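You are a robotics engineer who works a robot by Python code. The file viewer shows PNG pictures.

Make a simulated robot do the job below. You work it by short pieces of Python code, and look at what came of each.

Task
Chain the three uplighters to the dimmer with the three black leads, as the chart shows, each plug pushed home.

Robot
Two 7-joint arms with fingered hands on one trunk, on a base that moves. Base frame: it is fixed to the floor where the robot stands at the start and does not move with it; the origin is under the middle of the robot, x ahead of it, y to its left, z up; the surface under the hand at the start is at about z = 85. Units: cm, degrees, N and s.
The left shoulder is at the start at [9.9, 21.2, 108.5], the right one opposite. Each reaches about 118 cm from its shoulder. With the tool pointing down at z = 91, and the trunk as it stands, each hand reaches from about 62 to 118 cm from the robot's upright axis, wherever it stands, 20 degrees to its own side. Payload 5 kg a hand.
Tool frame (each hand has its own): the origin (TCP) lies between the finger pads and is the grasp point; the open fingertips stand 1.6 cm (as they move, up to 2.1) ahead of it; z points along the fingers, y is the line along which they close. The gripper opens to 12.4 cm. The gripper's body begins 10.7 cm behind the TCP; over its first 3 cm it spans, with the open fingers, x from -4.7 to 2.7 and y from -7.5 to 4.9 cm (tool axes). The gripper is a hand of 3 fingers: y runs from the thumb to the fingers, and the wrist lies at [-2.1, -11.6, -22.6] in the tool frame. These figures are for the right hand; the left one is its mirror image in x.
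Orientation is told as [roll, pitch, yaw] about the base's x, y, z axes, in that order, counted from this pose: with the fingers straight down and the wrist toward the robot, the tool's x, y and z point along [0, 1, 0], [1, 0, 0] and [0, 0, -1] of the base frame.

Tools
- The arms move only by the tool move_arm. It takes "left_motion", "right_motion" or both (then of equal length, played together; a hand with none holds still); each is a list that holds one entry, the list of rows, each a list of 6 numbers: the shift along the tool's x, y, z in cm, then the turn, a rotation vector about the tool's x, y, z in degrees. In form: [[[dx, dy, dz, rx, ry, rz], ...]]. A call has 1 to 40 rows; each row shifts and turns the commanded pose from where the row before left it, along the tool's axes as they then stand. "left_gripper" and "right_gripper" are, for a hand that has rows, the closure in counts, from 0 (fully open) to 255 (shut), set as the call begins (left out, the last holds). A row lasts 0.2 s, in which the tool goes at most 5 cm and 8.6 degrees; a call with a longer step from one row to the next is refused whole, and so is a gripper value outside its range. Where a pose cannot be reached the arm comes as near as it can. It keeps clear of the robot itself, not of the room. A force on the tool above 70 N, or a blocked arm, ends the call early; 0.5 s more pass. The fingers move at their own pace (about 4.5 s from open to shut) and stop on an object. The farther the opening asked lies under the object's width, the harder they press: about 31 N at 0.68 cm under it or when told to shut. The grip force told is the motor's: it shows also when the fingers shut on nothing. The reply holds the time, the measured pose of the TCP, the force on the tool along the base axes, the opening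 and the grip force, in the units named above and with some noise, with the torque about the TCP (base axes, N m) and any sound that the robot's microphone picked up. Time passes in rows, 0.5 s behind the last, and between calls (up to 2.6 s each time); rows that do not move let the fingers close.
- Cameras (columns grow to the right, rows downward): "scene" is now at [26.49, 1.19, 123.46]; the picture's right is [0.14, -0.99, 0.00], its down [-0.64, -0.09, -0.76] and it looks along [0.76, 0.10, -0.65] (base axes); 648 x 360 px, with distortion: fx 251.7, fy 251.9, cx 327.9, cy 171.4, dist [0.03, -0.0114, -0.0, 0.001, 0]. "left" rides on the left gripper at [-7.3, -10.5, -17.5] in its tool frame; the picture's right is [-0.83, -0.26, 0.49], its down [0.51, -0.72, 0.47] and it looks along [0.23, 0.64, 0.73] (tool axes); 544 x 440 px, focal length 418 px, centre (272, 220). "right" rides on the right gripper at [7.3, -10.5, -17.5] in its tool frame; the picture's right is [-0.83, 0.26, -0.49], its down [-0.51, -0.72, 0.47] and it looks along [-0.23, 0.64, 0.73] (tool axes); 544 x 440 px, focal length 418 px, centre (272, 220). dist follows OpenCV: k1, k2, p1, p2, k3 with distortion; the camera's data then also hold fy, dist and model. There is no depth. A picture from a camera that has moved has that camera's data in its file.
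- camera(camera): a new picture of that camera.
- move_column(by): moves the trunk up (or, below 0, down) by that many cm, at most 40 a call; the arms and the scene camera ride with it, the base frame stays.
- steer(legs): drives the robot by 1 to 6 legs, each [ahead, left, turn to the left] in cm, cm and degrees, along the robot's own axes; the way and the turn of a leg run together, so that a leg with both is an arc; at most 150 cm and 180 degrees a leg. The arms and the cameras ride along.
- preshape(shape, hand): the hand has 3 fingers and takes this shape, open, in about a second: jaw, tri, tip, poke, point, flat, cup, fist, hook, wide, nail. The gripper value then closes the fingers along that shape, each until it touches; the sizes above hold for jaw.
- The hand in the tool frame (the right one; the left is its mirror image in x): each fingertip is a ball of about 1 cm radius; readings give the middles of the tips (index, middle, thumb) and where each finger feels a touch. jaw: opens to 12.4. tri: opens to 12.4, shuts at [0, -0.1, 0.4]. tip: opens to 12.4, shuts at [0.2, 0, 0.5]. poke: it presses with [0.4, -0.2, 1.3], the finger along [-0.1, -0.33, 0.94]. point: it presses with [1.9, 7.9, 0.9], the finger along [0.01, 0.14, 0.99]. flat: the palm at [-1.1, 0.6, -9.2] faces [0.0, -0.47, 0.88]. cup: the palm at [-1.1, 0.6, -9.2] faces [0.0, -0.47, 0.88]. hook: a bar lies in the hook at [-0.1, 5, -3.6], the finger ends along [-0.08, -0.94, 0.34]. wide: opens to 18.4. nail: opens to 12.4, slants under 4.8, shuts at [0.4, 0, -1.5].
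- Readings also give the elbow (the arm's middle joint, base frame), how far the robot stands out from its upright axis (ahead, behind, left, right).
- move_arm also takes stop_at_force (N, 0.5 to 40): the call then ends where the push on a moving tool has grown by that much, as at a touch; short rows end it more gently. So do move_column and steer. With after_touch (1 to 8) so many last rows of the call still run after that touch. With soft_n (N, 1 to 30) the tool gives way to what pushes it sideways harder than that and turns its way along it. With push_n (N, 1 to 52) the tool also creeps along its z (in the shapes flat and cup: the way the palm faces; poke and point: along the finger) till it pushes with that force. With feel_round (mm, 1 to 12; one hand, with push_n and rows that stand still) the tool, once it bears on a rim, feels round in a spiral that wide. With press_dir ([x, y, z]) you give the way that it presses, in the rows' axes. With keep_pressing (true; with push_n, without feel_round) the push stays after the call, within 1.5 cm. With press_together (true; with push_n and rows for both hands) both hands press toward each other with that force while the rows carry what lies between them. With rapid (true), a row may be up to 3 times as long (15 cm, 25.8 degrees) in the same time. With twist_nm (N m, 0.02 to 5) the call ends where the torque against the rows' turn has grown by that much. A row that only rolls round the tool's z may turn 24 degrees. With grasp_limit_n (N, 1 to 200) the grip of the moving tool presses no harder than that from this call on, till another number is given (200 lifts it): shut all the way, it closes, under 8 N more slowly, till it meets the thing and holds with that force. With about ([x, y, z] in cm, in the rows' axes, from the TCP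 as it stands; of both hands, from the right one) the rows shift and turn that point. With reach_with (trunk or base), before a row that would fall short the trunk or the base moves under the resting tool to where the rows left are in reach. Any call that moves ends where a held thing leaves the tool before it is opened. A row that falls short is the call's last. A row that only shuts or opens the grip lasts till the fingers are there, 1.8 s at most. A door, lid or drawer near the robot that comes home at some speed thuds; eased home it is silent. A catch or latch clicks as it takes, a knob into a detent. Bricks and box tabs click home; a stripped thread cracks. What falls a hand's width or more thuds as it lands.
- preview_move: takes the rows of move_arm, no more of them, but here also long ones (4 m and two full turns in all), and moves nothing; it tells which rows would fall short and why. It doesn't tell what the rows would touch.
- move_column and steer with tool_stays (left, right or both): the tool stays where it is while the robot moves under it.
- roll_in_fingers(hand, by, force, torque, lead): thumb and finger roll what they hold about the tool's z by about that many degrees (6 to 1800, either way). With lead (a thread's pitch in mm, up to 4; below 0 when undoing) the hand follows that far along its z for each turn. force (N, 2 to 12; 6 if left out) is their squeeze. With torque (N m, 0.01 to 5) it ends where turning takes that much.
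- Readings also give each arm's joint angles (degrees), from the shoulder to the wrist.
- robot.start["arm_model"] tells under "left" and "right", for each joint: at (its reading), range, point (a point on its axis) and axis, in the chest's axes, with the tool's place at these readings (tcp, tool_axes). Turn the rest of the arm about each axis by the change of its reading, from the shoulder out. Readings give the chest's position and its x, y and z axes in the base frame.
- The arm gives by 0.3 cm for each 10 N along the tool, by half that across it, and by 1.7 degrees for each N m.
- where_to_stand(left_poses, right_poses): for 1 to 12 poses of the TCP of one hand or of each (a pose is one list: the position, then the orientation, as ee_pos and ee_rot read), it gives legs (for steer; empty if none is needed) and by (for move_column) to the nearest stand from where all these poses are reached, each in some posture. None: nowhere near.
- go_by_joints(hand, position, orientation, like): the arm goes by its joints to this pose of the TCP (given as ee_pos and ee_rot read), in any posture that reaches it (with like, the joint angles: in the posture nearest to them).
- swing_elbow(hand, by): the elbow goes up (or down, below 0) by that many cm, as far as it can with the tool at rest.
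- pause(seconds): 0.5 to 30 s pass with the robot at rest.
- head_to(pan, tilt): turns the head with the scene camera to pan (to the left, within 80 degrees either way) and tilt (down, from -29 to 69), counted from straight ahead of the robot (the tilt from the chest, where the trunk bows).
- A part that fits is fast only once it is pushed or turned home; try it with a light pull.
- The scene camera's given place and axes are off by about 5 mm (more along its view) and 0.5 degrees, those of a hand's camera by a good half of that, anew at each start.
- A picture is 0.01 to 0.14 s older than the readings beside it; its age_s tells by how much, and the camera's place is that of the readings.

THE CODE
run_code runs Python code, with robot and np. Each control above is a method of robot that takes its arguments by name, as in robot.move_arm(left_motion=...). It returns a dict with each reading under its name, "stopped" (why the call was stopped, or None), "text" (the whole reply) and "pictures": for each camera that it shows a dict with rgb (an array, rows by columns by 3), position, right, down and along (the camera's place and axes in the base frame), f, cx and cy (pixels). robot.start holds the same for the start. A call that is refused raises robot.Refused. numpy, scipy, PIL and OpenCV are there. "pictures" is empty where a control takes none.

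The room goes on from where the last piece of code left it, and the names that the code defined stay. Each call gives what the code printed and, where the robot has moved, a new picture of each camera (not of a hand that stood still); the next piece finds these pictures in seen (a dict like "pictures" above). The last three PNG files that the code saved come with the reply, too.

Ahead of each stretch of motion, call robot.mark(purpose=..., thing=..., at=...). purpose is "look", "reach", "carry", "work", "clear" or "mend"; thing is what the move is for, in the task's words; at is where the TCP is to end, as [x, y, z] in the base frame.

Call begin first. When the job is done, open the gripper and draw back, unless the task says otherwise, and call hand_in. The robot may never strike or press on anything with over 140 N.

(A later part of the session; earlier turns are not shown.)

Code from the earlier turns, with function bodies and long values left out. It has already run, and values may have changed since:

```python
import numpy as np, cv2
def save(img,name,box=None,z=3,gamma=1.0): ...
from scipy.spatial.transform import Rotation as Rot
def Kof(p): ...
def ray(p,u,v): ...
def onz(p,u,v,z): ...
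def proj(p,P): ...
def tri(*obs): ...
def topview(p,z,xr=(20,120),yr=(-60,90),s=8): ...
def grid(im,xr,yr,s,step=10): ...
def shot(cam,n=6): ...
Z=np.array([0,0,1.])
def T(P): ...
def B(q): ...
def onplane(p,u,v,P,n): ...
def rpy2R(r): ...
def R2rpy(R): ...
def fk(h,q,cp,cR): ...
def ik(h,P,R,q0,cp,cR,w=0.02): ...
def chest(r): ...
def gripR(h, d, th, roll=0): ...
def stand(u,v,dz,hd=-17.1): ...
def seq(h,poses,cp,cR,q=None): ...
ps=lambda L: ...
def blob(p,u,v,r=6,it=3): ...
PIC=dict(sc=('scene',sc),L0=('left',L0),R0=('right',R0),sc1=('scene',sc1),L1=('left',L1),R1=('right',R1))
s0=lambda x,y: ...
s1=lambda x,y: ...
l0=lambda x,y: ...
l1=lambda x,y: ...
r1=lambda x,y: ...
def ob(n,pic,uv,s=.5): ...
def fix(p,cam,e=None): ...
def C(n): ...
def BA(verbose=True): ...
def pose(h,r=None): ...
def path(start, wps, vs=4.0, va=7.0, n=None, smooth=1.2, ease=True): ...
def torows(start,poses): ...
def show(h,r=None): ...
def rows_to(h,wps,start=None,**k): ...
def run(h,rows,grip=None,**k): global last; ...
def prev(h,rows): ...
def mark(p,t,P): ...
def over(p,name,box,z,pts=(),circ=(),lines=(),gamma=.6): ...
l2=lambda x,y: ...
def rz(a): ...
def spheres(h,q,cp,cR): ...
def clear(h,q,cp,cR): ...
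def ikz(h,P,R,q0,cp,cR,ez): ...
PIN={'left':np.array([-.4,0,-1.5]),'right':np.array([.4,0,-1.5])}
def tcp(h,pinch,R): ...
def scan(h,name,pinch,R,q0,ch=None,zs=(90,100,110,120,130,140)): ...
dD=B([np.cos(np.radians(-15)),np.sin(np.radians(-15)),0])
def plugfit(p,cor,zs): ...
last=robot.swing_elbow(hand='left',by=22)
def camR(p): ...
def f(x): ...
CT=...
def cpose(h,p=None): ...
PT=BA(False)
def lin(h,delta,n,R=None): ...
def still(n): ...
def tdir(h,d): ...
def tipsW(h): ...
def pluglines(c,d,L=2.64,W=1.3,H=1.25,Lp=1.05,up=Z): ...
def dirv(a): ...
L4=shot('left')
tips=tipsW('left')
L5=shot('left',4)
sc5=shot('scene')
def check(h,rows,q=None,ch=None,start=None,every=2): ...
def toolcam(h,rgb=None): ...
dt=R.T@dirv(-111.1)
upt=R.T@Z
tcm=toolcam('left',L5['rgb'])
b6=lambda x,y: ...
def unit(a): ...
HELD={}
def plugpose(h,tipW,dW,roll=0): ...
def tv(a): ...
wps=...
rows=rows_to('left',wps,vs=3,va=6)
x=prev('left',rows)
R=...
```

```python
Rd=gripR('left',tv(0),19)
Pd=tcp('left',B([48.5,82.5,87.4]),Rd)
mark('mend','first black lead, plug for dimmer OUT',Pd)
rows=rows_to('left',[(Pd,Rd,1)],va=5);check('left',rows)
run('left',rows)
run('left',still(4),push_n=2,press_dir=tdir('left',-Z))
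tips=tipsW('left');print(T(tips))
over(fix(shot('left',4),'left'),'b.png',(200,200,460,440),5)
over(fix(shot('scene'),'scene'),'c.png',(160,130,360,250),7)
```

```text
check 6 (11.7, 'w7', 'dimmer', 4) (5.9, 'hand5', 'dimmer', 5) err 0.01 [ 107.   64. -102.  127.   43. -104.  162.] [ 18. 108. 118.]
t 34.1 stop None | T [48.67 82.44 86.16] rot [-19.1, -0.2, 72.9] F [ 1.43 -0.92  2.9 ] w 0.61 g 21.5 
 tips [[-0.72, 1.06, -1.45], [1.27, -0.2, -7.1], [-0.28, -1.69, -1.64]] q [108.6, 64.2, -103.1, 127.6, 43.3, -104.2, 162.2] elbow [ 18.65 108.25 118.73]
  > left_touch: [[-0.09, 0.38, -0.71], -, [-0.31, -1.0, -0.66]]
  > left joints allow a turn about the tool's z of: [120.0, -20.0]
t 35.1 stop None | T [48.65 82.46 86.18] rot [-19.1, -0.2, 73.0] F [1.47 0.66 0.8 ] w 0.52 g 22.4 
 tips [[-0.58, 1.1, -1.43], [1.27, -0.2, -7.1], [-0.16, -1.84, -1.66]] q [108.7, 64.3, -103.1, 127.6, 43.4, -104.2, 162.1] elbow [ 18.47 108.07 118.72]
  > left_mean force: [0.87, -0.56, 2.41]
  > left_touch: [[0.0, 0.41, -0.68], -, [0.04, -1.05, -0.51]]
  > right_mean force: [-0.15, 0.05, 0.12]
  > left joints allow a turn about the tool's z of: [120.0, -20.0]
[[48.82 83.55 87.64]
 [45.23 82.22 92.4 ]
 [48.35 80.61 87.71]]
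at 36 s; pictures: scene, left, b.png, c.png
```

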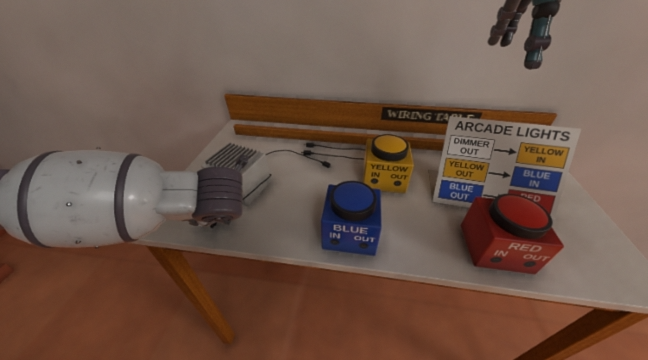

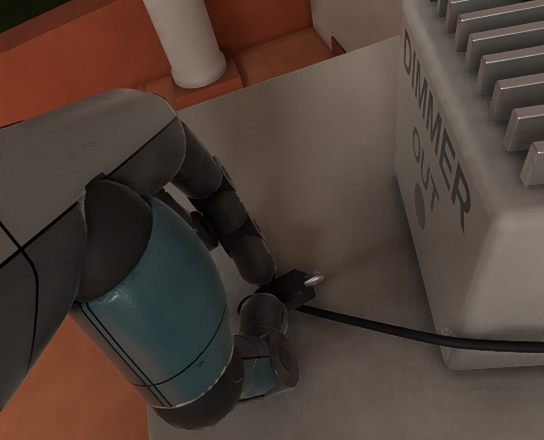

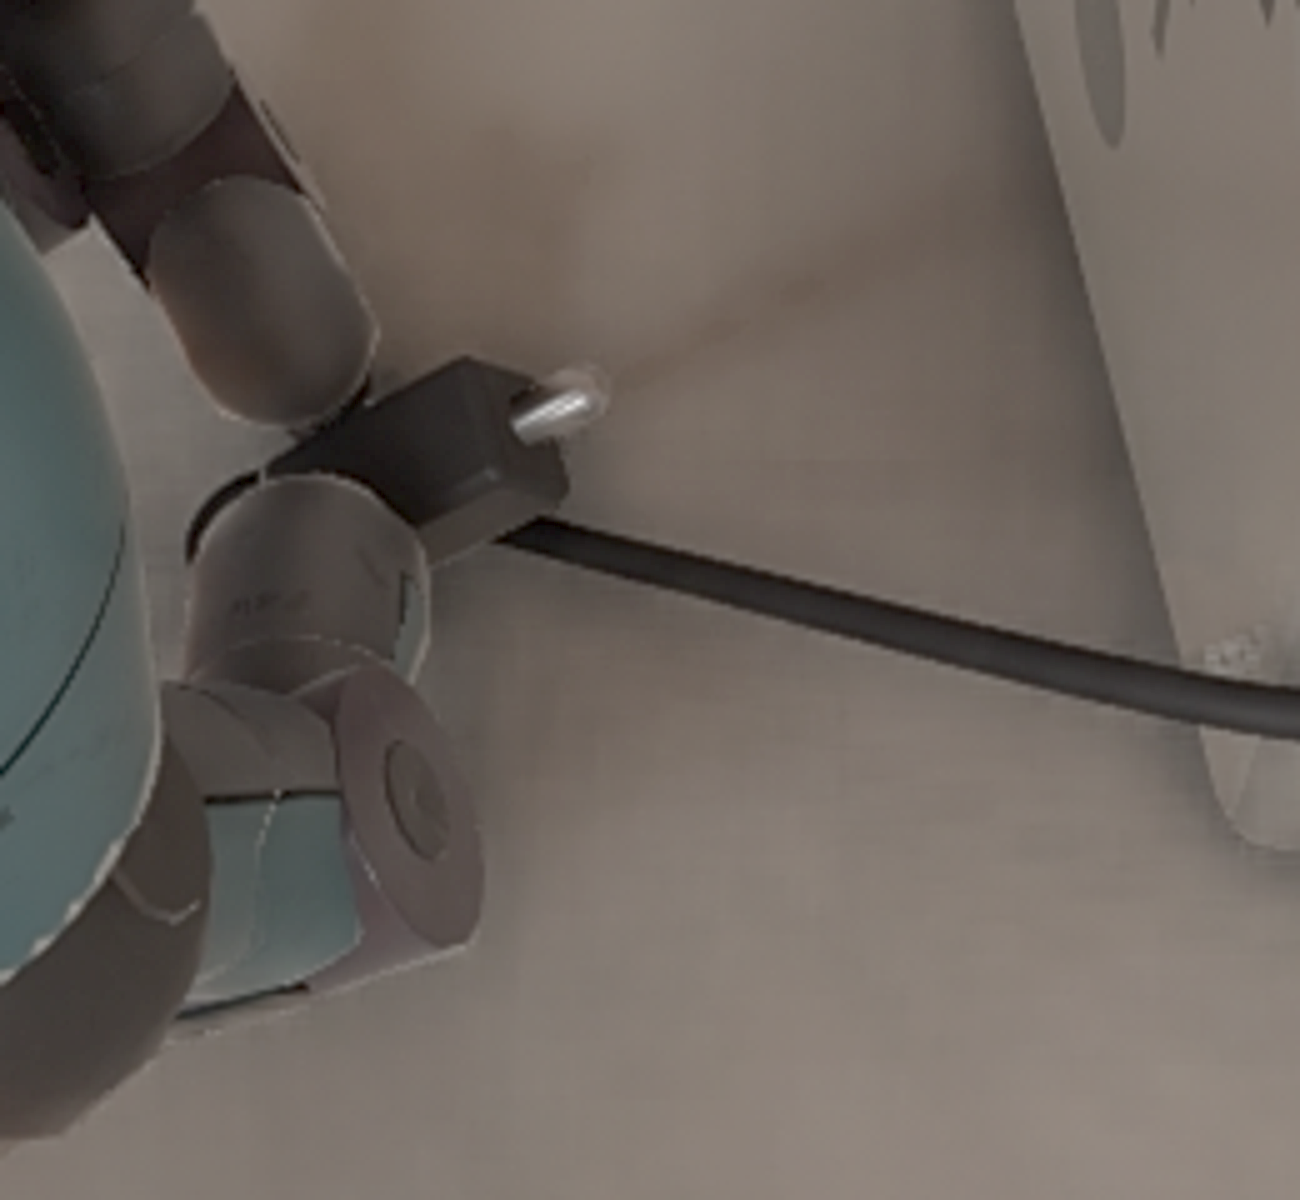

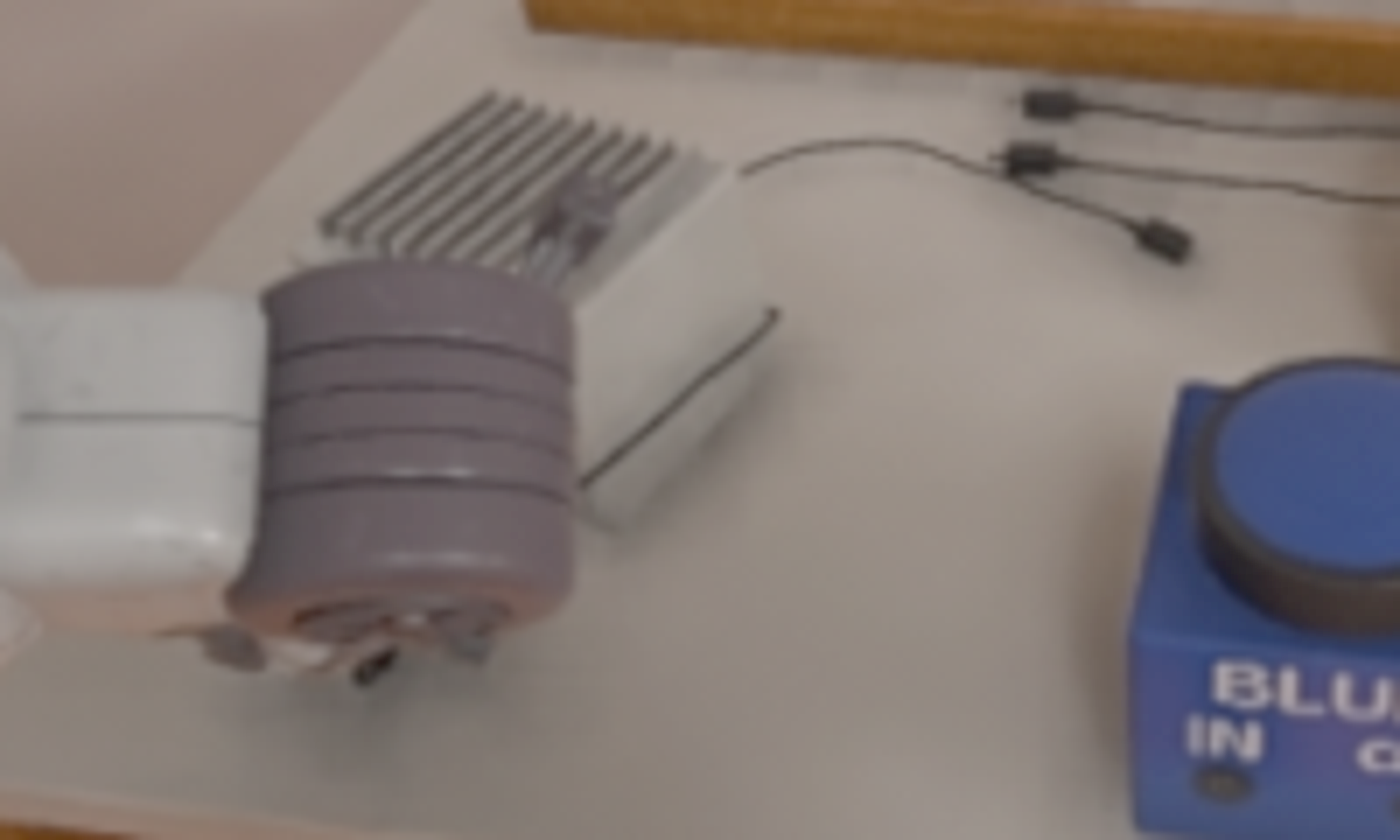

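```python
def gp(h,q,a,th=20,roll=0,pin=None):
    R=gripR(h,tv(a),th,roll);return B(q)-R@(PIN[h] if pin is None else pin),R
wps=[gp('left',[49,80,89.5],-12),gp('left',[50,72,89],-70),gp('left',[50.7,68,87.2],-80)+(1.3,)]
mark('mend','first black lead, plug for dimmer OUT',wps[-1][0])
rows=rows_to('left',wps,vs=2,va=6);check('left',rows)
run('left',rows,grasp_limit_n=10)
tips=tipsW('left');print(T(tips))
over(fix(shot('left',4),'left'),'b.png',(170,200,400,400),5)
over(fix(shot('scene'),'scene'),'c.png',(160,130,360,260),7)
```

```text
check 18 (11.1, 'w7', 'dimmer', 17) (0.5, 'hand1', 'dimmer', 10) err 0.02 [ 114.   70. -110.  128.   34.  -49.   99.] [ 14. 110. 121.]
t 39.9 stop None | T [50.71 67.87 85.57] rot [-20.0, 0.0, -7.3] F [-0.24  0.76  1.8 ] w 0.66 g 8.3 
 tips [[-0.62, 1.24, -1.3], [1.38, -0.32, -6.89], [-0.32, -1.64, -1.73]] q [112.5, 70.1, -109.2, 128.4, 33.3, -48.6, 98.2] elbow [ 14.2  109.91 120.28]
  > left_touch: [[-0.01, 0.49, -0.53], -, [0.22, -0.9, -0.53]]
  > left joints allow a turn about the tool's z of: [40.0, -100.0]
[[51.99 67.91 86.98]
 [49.79 71.38 91.54]
 [49.08 67.83 87.28]]
at 40 s; pictures: scene, left, b.png, c.png
```

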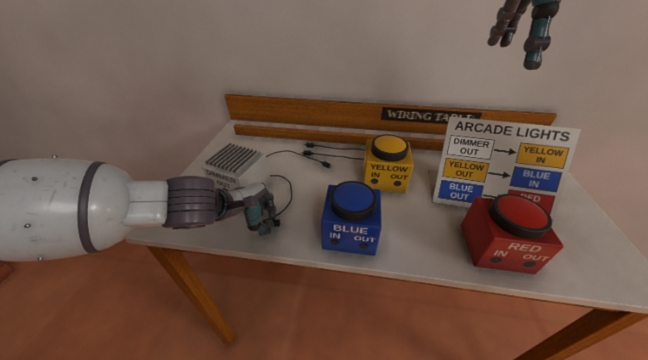

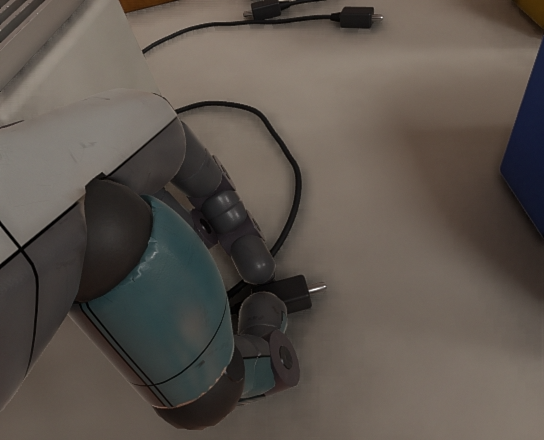

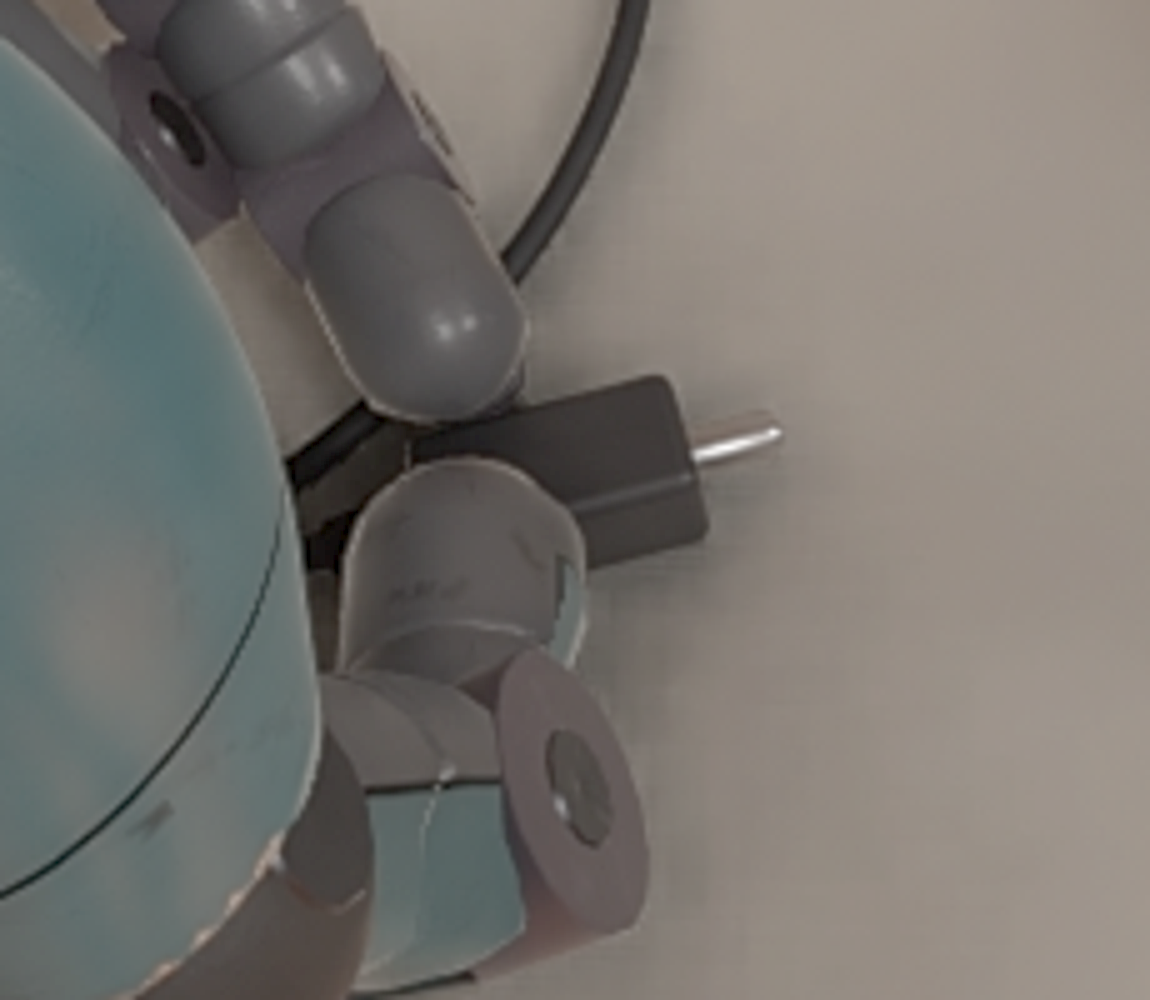

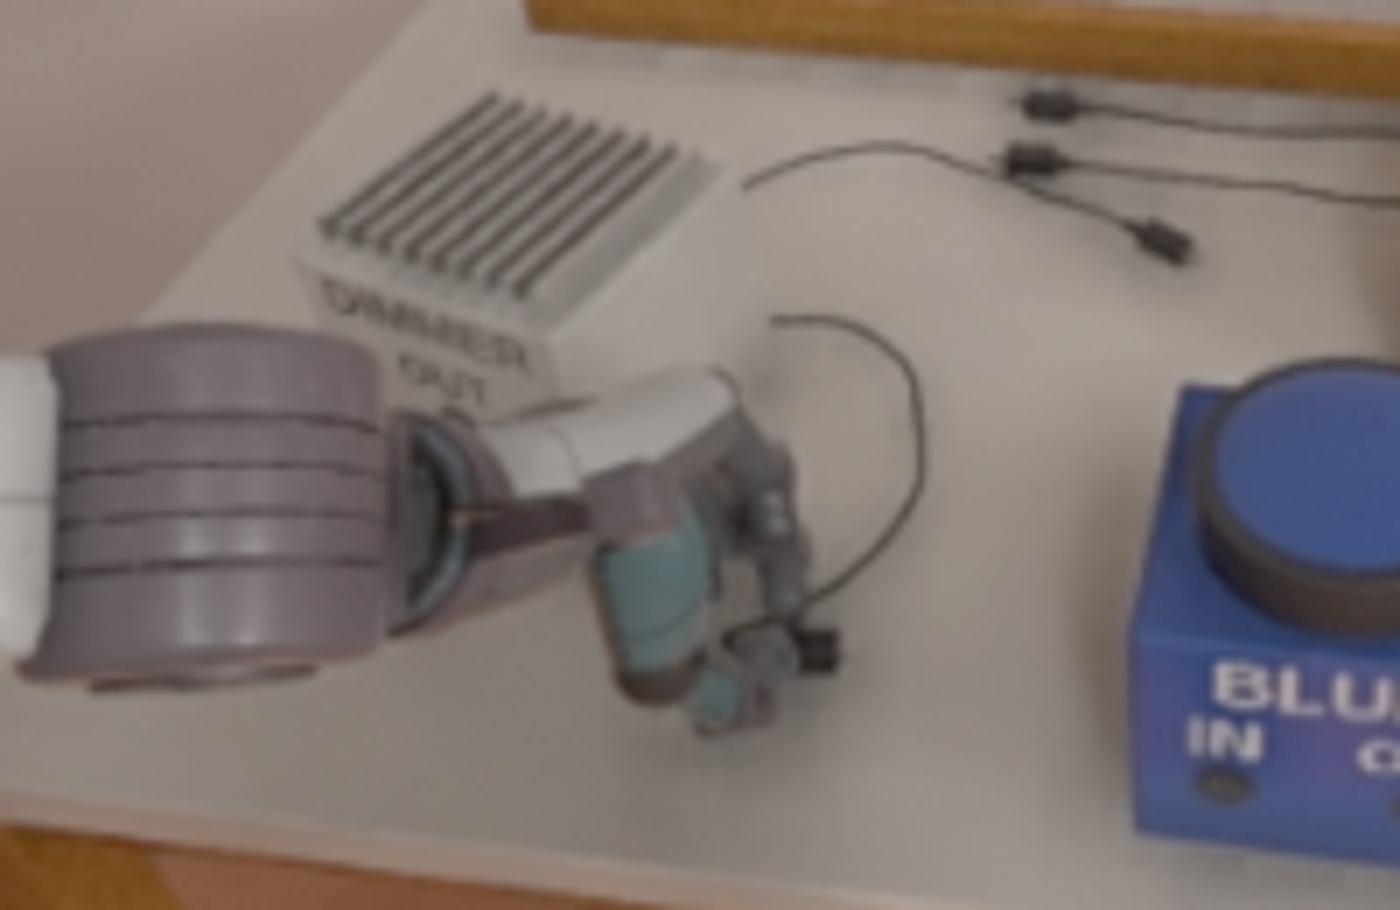

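```python
def check(h,rows,q=None,ch=None,start=None,every=1):
    global CK
    ch=ch or chest(last);q=np.array(last[h+'_joint angles'] if q is None else q,float);p,R=start or pose(h);w1=(99,);w2=(99,);em=0
    for i,r in enumerate(rows):
        p=p+R@np.array(r[:3]);R=R@Rot.from_rotvec(np.radians(r[3:])).as_matrix()
        if i%every==0 or i==len(rows)-1:
            q,e=ik(h,p,R,q,*ch);a,b=clear(h,q,*ch);w1=min(w1,a+(i,));w2=min(w2,b+(i,));em=max(em,e)
    print('check',len(rows),w1,w2,'err',round(em,2),q.round(),T(fk(h,q,*ch)[2][3]).round());CK=(w1[0],w2[0],em);return q
def go(h,wps,grip=None,arm=2.5,hand=1.2,opt={},**k):
    rows=rows_to(h,wps,**k);check(h,rows)
    x=robot.preview_move(**{h+'_motion':[rows]})
    assert 'every row is in reach' in x['text'],x['text']
    assert CK[0]>=arm and CK[1]>=hand and CK[2]<.4,'clearance'
    return run(h,rows,grip,**opt)
wps=[gp('left',[50.2,66.5,87.5],-95),gp('left',[49.5,64.5,87.1],-125)]
mark('mend','first black lead, plug for dimmer OUT',wps[-1][0])
go('left',wps,vs=1,va=6)
run('left',still(2)+lin('left',Z*4,3),grip=200)
over(fix(shot('left',4),'left'),'b.png',(170,200,400,400),5)
over(fix(shot('scene'),'scene'),'c.png',(160,130,360,260),7)
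```

```text
check 10 (5.2, 'w7', 'dimmer', 9) (2.4, 'hand3', 'dimmer', 0) err 0.06 [ 123.   66. -119.  117.   91.  -27.   17.] [ 18. 109. 123.]
t 42.5 stop None | T [49.44 64.41 85.51] rot [-19.7, -0.1, -52.0] F [-0.06  0.19  2.2 ] w 0.66 g 4.4 
 tips [[-0.62, 1.24, -1.3], [1.32, -0.43, -6.8], [-0.34, -1.7, -1.58]] q [124.0, 65.3, -120.3, 116.8, 90.5, -26.1, 17.1] elbow [ 18.08 108.89 124.02]
  > left_touch: [[0.04, 0.45, -0.62], -, [0.15, -0.92, -0.52]]
  > left joints allow a turn about the tool's z of: [0.0, 0.0]
t 44.9 stop None | T [49.38 64.45 89.51] rot [-19.7, -0.1, -51.9] F [-0.07 -0.12  0.1 ] w 2.66 g 0.0 
 tips [[-0.47, 2.27, -1.41], [1.22, -0.37, -5.73], [-0.32, -2.38, -1.63]] q [126.3, 67.1, -117.8, 118.6, 92.7, -30.3, 17.1] elbow [ 16.75 109.69 124.91]
  > left joints allow a turn about the tool's z of: [190.0, -170.0]
at 45 s; pictures: scene, left, b.png, c.png
```

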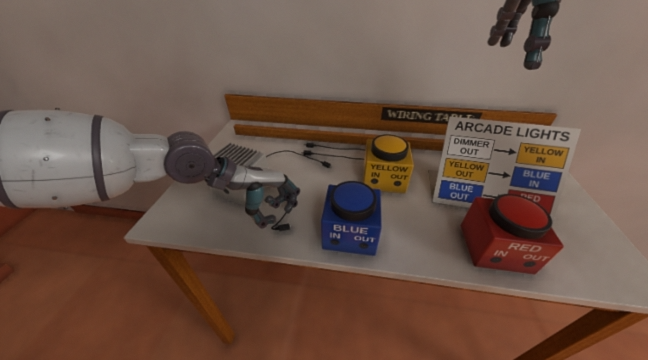

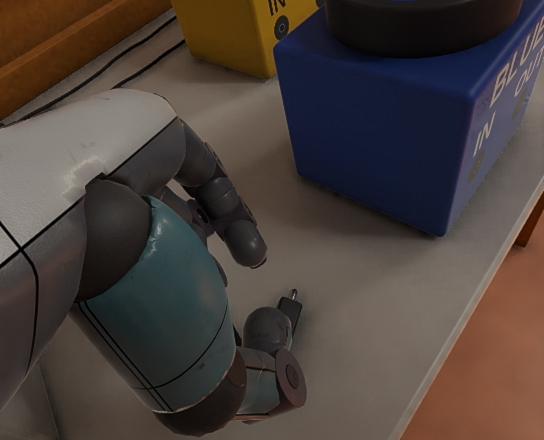

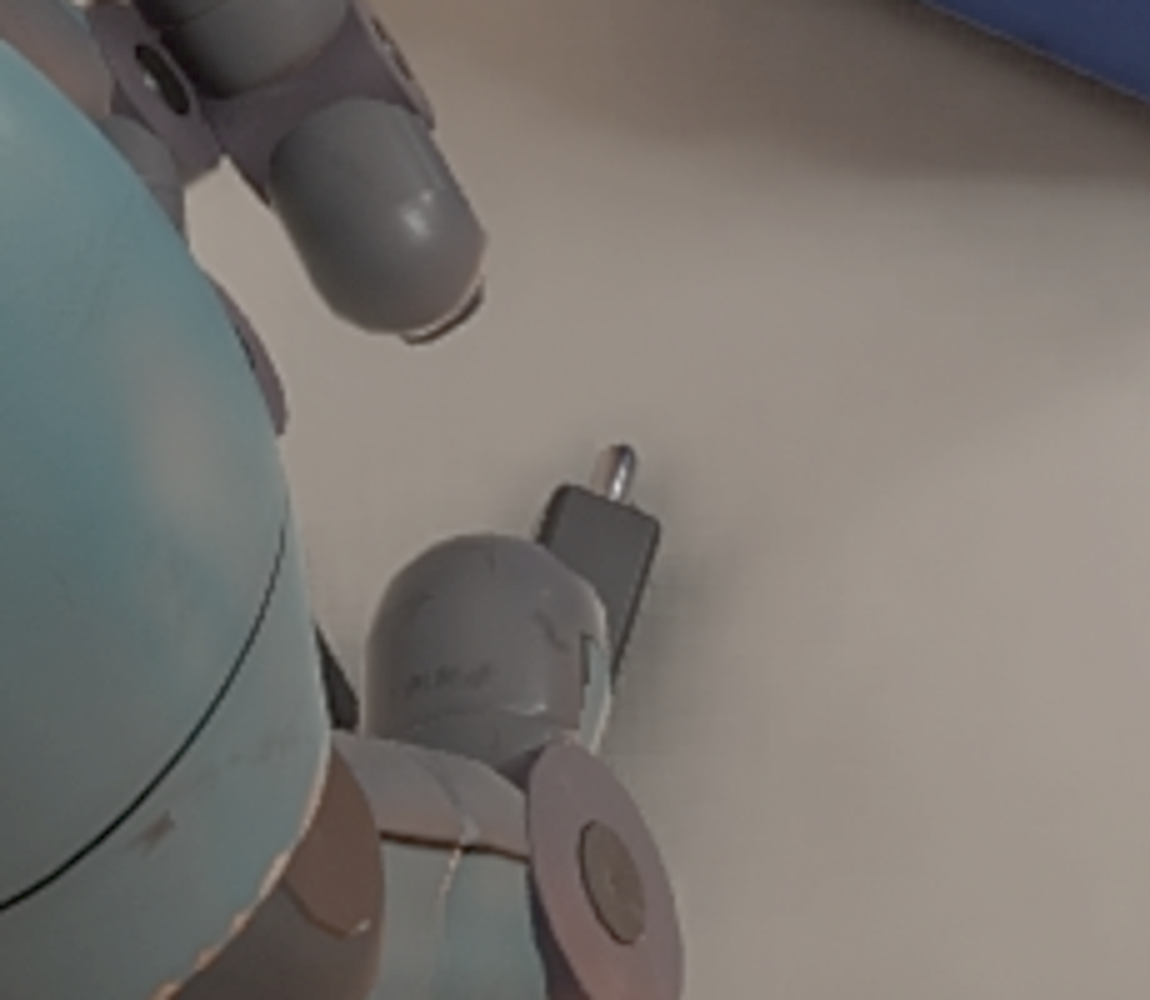

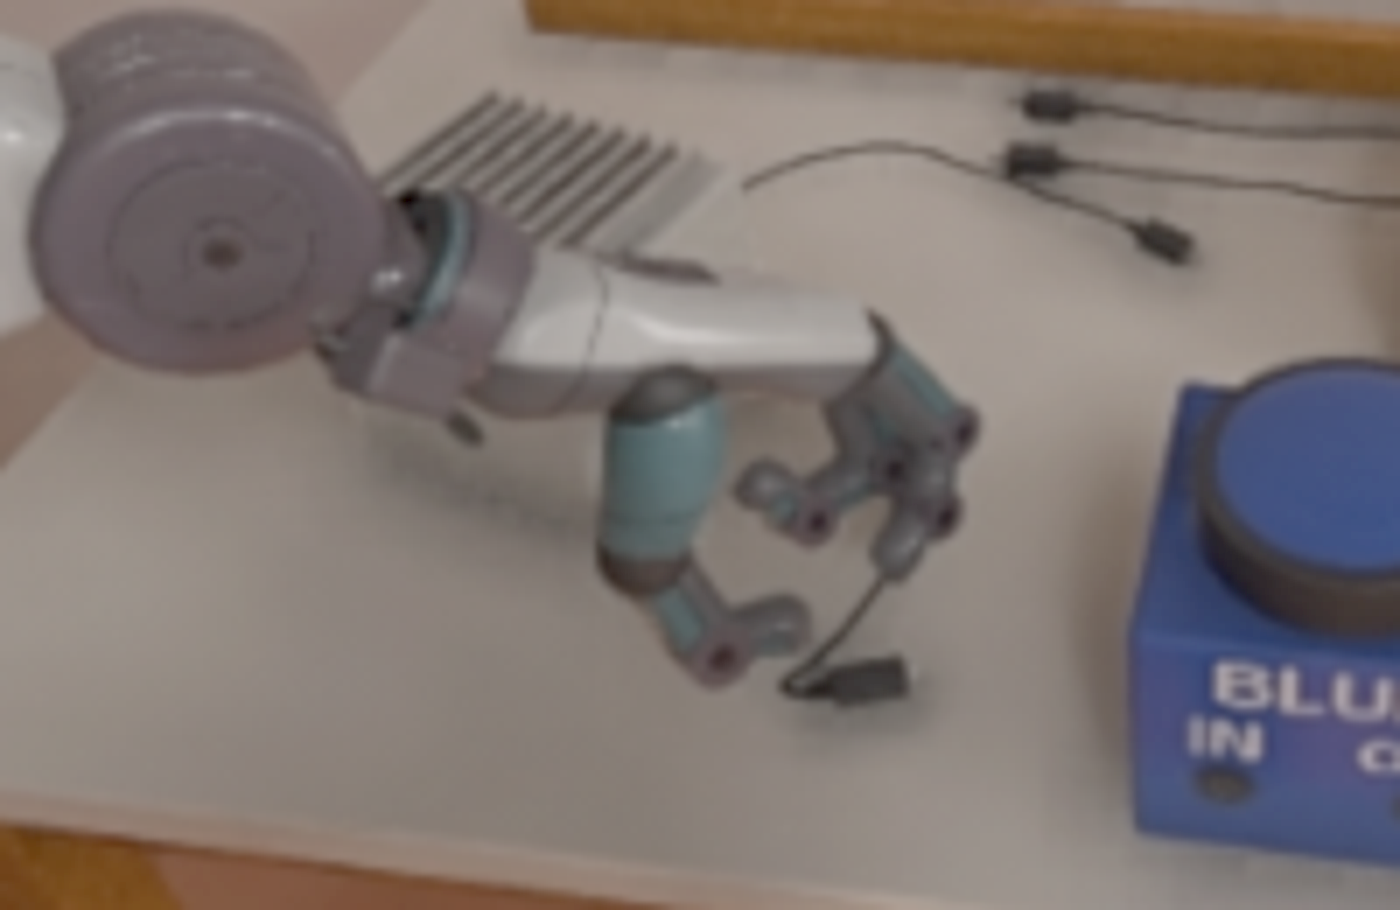

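```python
L7=shot('left');sc7=shot('scene');PIC['L7']=('left',L7);PIC['sc7']=('scene',sc7)
g=lambda x,y:(170+x/5,200+y/5)
a=onz(C('L7'),*g(663,520),86.27);b=onz(C('L7'),*g(560,482),86.27);c=onz(C('L7'),*g(612,668),86.27);t=onz(C('L7'),*g(622,443),85.63)
ang=lambda d:round(float(np.degrees(np.arctan2(T(d)[1],T(d)[0]))),1)
print(T(a),T(b),T(c),T(t),ang(a-c),ang(b-a)-90,np.linalg.norm(a-b))
print(T(onz(C('sc7'),160+870/7,130+682/7,85.63)),T(onz(C('sc7'),160+785/7,130+688/7,85.63)))
hd=(ang(a-c)+ang(b-a)-90)/2;cen=(a+b)/2-tv(hd)*1.3;cen[2]=85.63;print(hd,T(cen))
last=robot.preshape(shape='tip',hand='left');show('left')
PIN={'left':np.array([-.2,0,.45]),'right':np.array([.2,0,.45])}
q=T(cen-tv(hd)*.35);q[2]=88.3
mark('mend','first black lead, plug for dimmer OUT',cen)
go('left',[gp('left',q,hd,20)],grip=208,vs=1,va=6)
tips=tipsW('left');print(T(tips))
ln=pluglines(cen,tv(hd))
L8=shot('left',4);sc8=shot('scene')
over(fix(L8,'left'),'b.png',(170,200,400,420),5,lines=ln,circ=[(t,1) for t in tips])
over(fix(sc8,'scene'),'c.png',(220,160,330,250),12,lines=ln,circ=[(t,1) for t in tips])
```

```text
[49.11 62.57 86.27] [50.43 62.88 86.27] [48.48 64.34 86.27] [50.42 61.82 85.63] -70.5 -77.0 1.3517431536470157
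[49.31 63.99 85.63] [48.59 67.02 85.63]
-73.75 [49.4  63.97 85.63]
t 45.8 stop None | T [49.38 64.45 89.5 ] rot [-19.7, 0.0, -51.9] F [ 0.06 -0.19  0.4 ] w 11.36 g 0.1 
 tips [[-0.07, 6.63, 0.44], [1.22, -0.37, -5.73], [-0.12, -6.99, 0.3]] q [126.3, 67.1, -117.7, 118.6, 92.8, -30.3, 17.0] elbow [ 16.75 109.69 124.91]
check 11 (7.9, 'w7', 'dimmer', 0) (5.1, 'hand8', 'dimmer', 2) err 0.05 [ 114.   67. -107.  134.   33.  -61.  108.] [ 17. 109. 121.]
t 48.7 stop None | T [49.31 64.51 88.76] rot [-20.2, 0.4, -0.8] F [ 1.36 -0.   -0.7 ] w 2.16 g 0.1 
 tips [[-0.23, 2.08, 0.48], [1.22, -0.37, -5.73], [0.08, -2.19, 0.32]] q [115.9, 66.8, -109.4, 133.9, 32.9, -59.9, 108.7] elbow [ 17.02 109.29 120.96]
  > left joints allow a turn about the tool's z of: [60.0, -90.0]
[[51.45 64.99 88.49]
 [48.13 67.67 93.83]
 [47.26 64.12 88.55]]
at 49 s; pictures: scene, left, b.png, c.png
```

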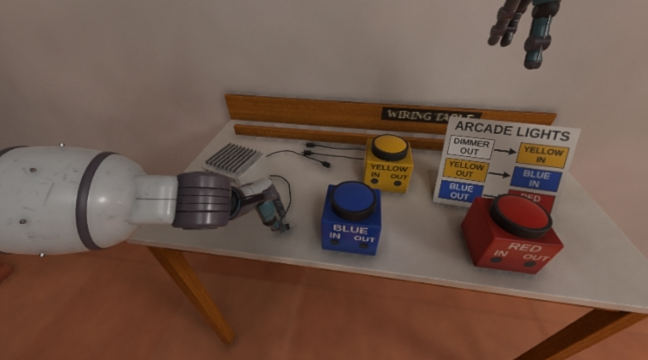

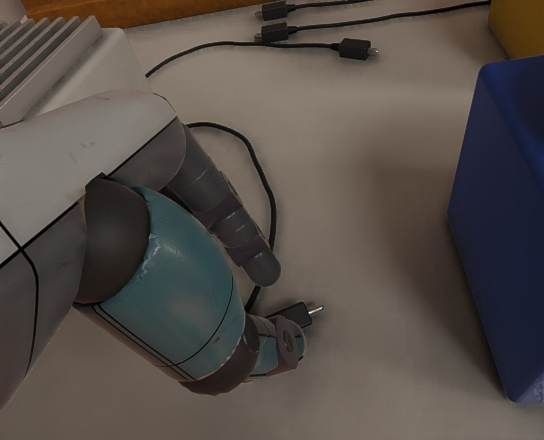

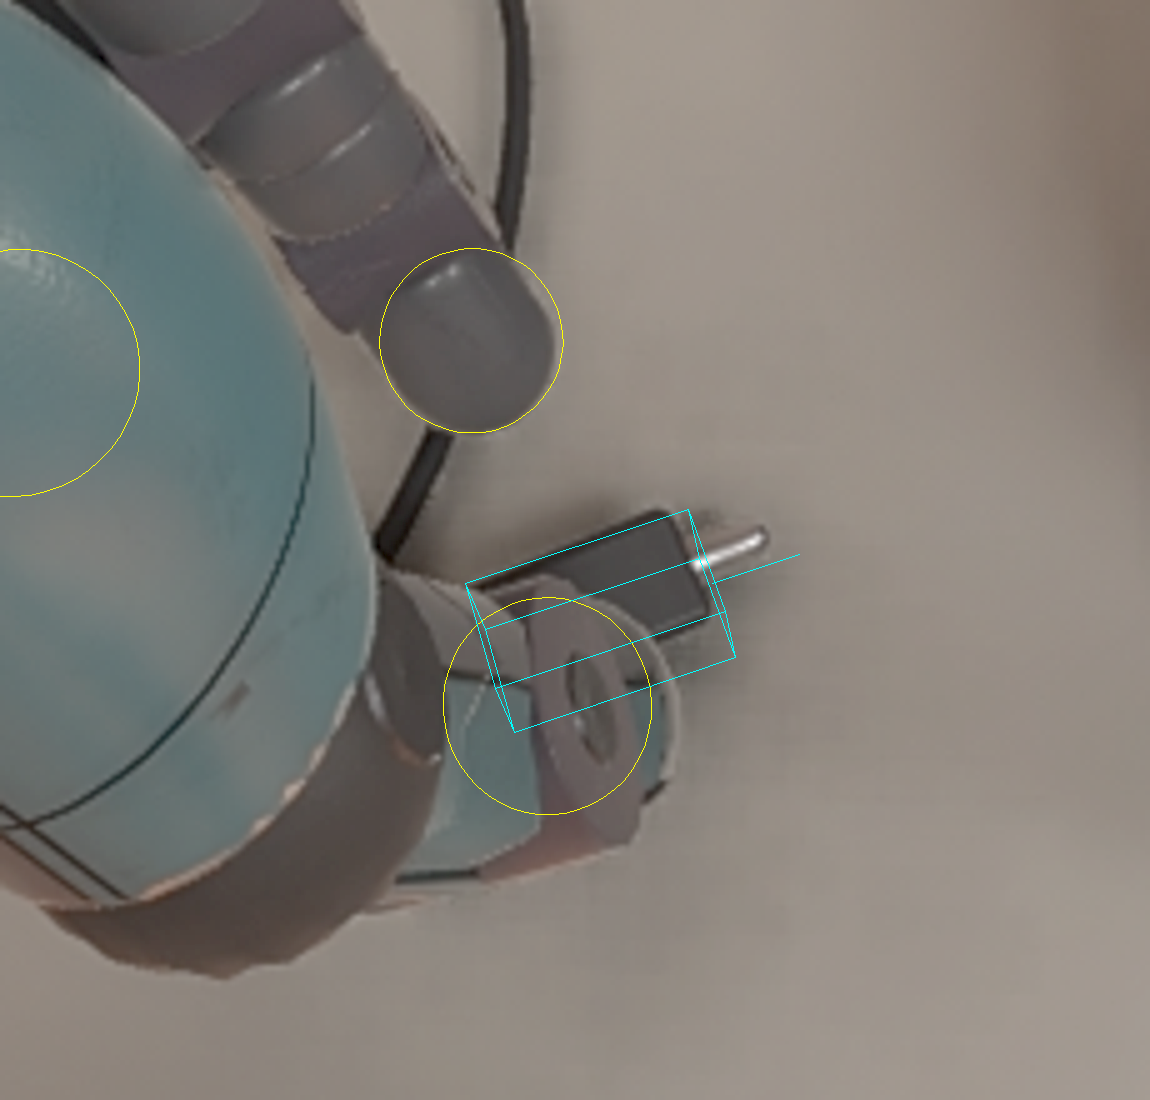

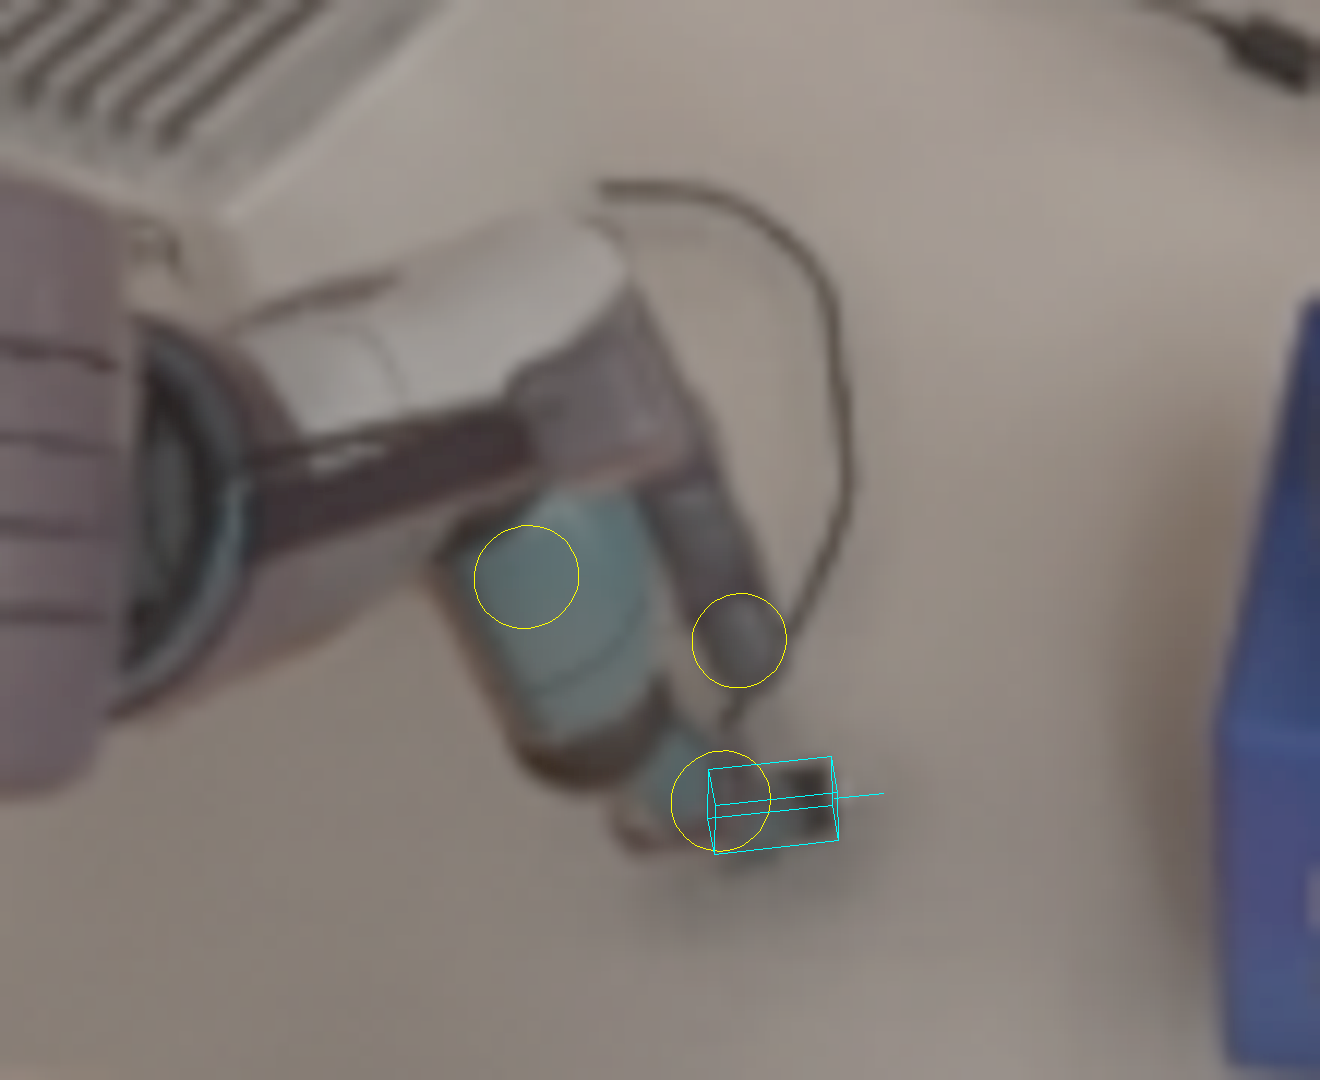

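```python
PIC['L8']=('left',L8);PIC['sc8']=('scene',sc8)
print('tip',[T(x) if i==0 else x for i,x in enumerate(tri((C('L7'),*g(622,443)),(C('L8'),*g(768,533))))])
print('base',[T(x) if i==0 else x for i,x in enumerate(tri((C('L7'),*g(607,500)),(C('L8'),*g(690,563))))])
for a,b in [((663,520),(712,618)),((560,482),(672,520)),((560,482),(662,505))]:
    print([T(x) if i==0 else x for i,x in enumerate(tri((C('L7'),*g(*a)),(C('L8'),*g(*b))))])
over(C('L8'),'b.png',(260,280,340,350),14,gamma=.45)
over(C('L7'),'a.png',(250,275,330,345),14,gamma=.45)
```

```text
tip [array([50.15, 62.01, 86.14]), [0.04, 0.04]]
base [array([49.63, 62.86, 86.59]), [0.04, 0.04]]
[array([48.99, 62.65, 86.49]), [0.02, 0.02]]
[array([50.14, 63.03, 86.69]), [0.08, 0.08]]
[array([50.09, 63.11, 86.99]), [0.0, 0.0]]
at 49 s; pictures: b.png, a.png
```

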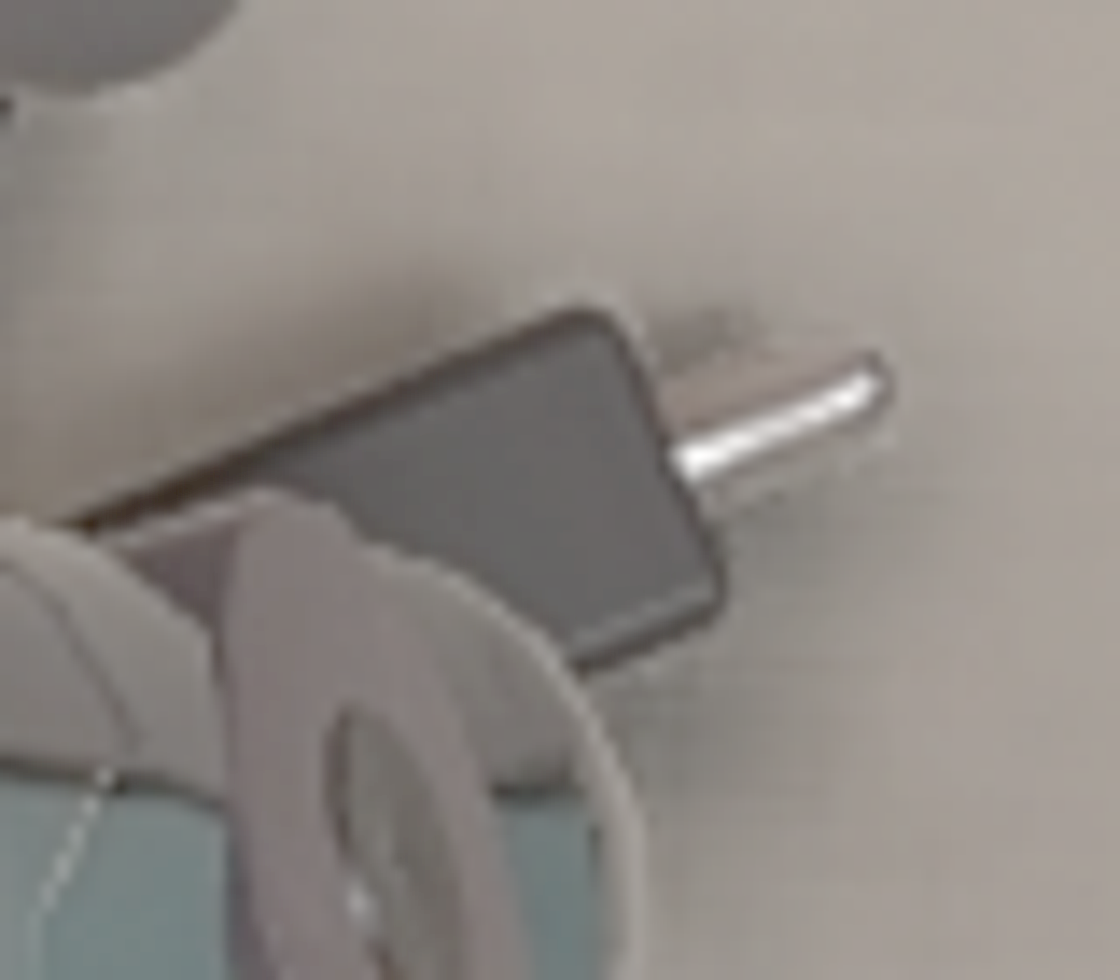

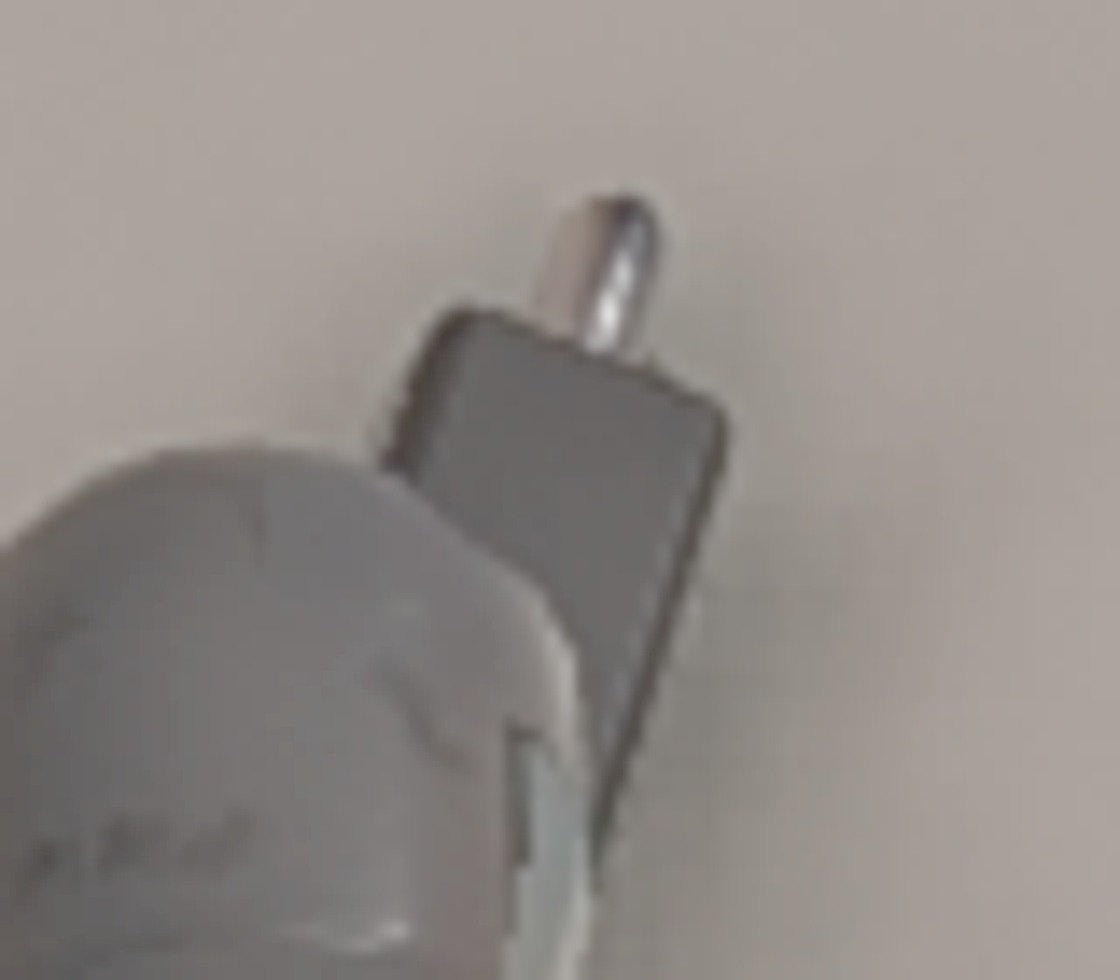

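```python
print('cord',[T(onz(C('L8'),*g(*a),85.5)) for a in[(382,555),(440,435),(505,240)]])
def down_and_shut(h,q,hd,th=20,roll=0,lim=6,grip=208):
    go(h,[gp(h,[q[0],q[1],86.45],hd,th,roll)],grip=grip,vs=1,va=5,hand=0.3,ease=False)
    run(h,still(4),push_n=3,press_dir=tdir(h,-Z));tips=tipsW(h);print(T(tips))
    if max(tips[0][2],tips[2][2])<86.35:
        run(h,still(5),grip=255,grasp_limit_n=lim,push_n=3,press_dir=tdir(h,-Z));print(T(tipsW(h)))
down_and_shut('left',[49.15,64.45],-66)
tips=tipsW('left')
over(fix(shot('left',4),'left'),'b.png',(220,240,360,400),8,circ=[(t,1) for t in tips],gamma=.5)
```

```text
cord [array([50.45, 66.6 , 85.5 ]), array([52.  , 65.95, 85.5 ]), array([54.81, 65.2 , 85.5 ])]
check 2 (14.6, 'w7', 'blue', 1) (6.1, 'hand3', 'dimmer', 0) err 0.01 [ 113.   65. -109.  134.   28.  -67.  118.] [ 19. 108. 120.]
t 49.5 stop None | T [49.09 64.76 86.78] rot [-20.0, -0.5, 6.8] F [ 0.69 -0.21 -0.1 ] w 2.2 g 0.0 
 tips [[-0.23, 2.08, 0.48], [1.22, -0.37, -5.73], [0.08, -2.19, 0.32]] q [113.4, 64.4, -110.1, 134.5, 27.7, -66.8, 118.5] elbow [ 18.43 108.4  120.  ]
  > left joints allow a turn about the tool's z of: [360.0, -80.0]
t 50.5 stop None | T [48.93 64.67 86.61] rot [-19.9, -0.1, 6.6] F [-0.05 -0.85  2.5 ] w 2.2 g 0.0 
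 tips [[-0.23, 2.08, 0.48], [1.22, -0.37, -5.73], [-0.09, -2.21, 0.36]] q [113.4, 64.4, -110.1, 134.5, 27.9, -66.7, 118.3] elbow [ 18.43 108.4  120.  ]
  > left_mean force: [0.05, 0.13, 2.66]
  > left_touch: [-, -, [0.72, -2.39, 1.57]]
  > right_mean force: [-0.1, -0.13, 0.2]
  > left joints allow a turn about the tool's z of: [360.0, -80.0]
[[51.01 65.28 86.4 ]
 [47.35 67.47 91.73]
 [47.02 63.71 86.45]]
at 51 s; pictures: scene, left, b.png
```

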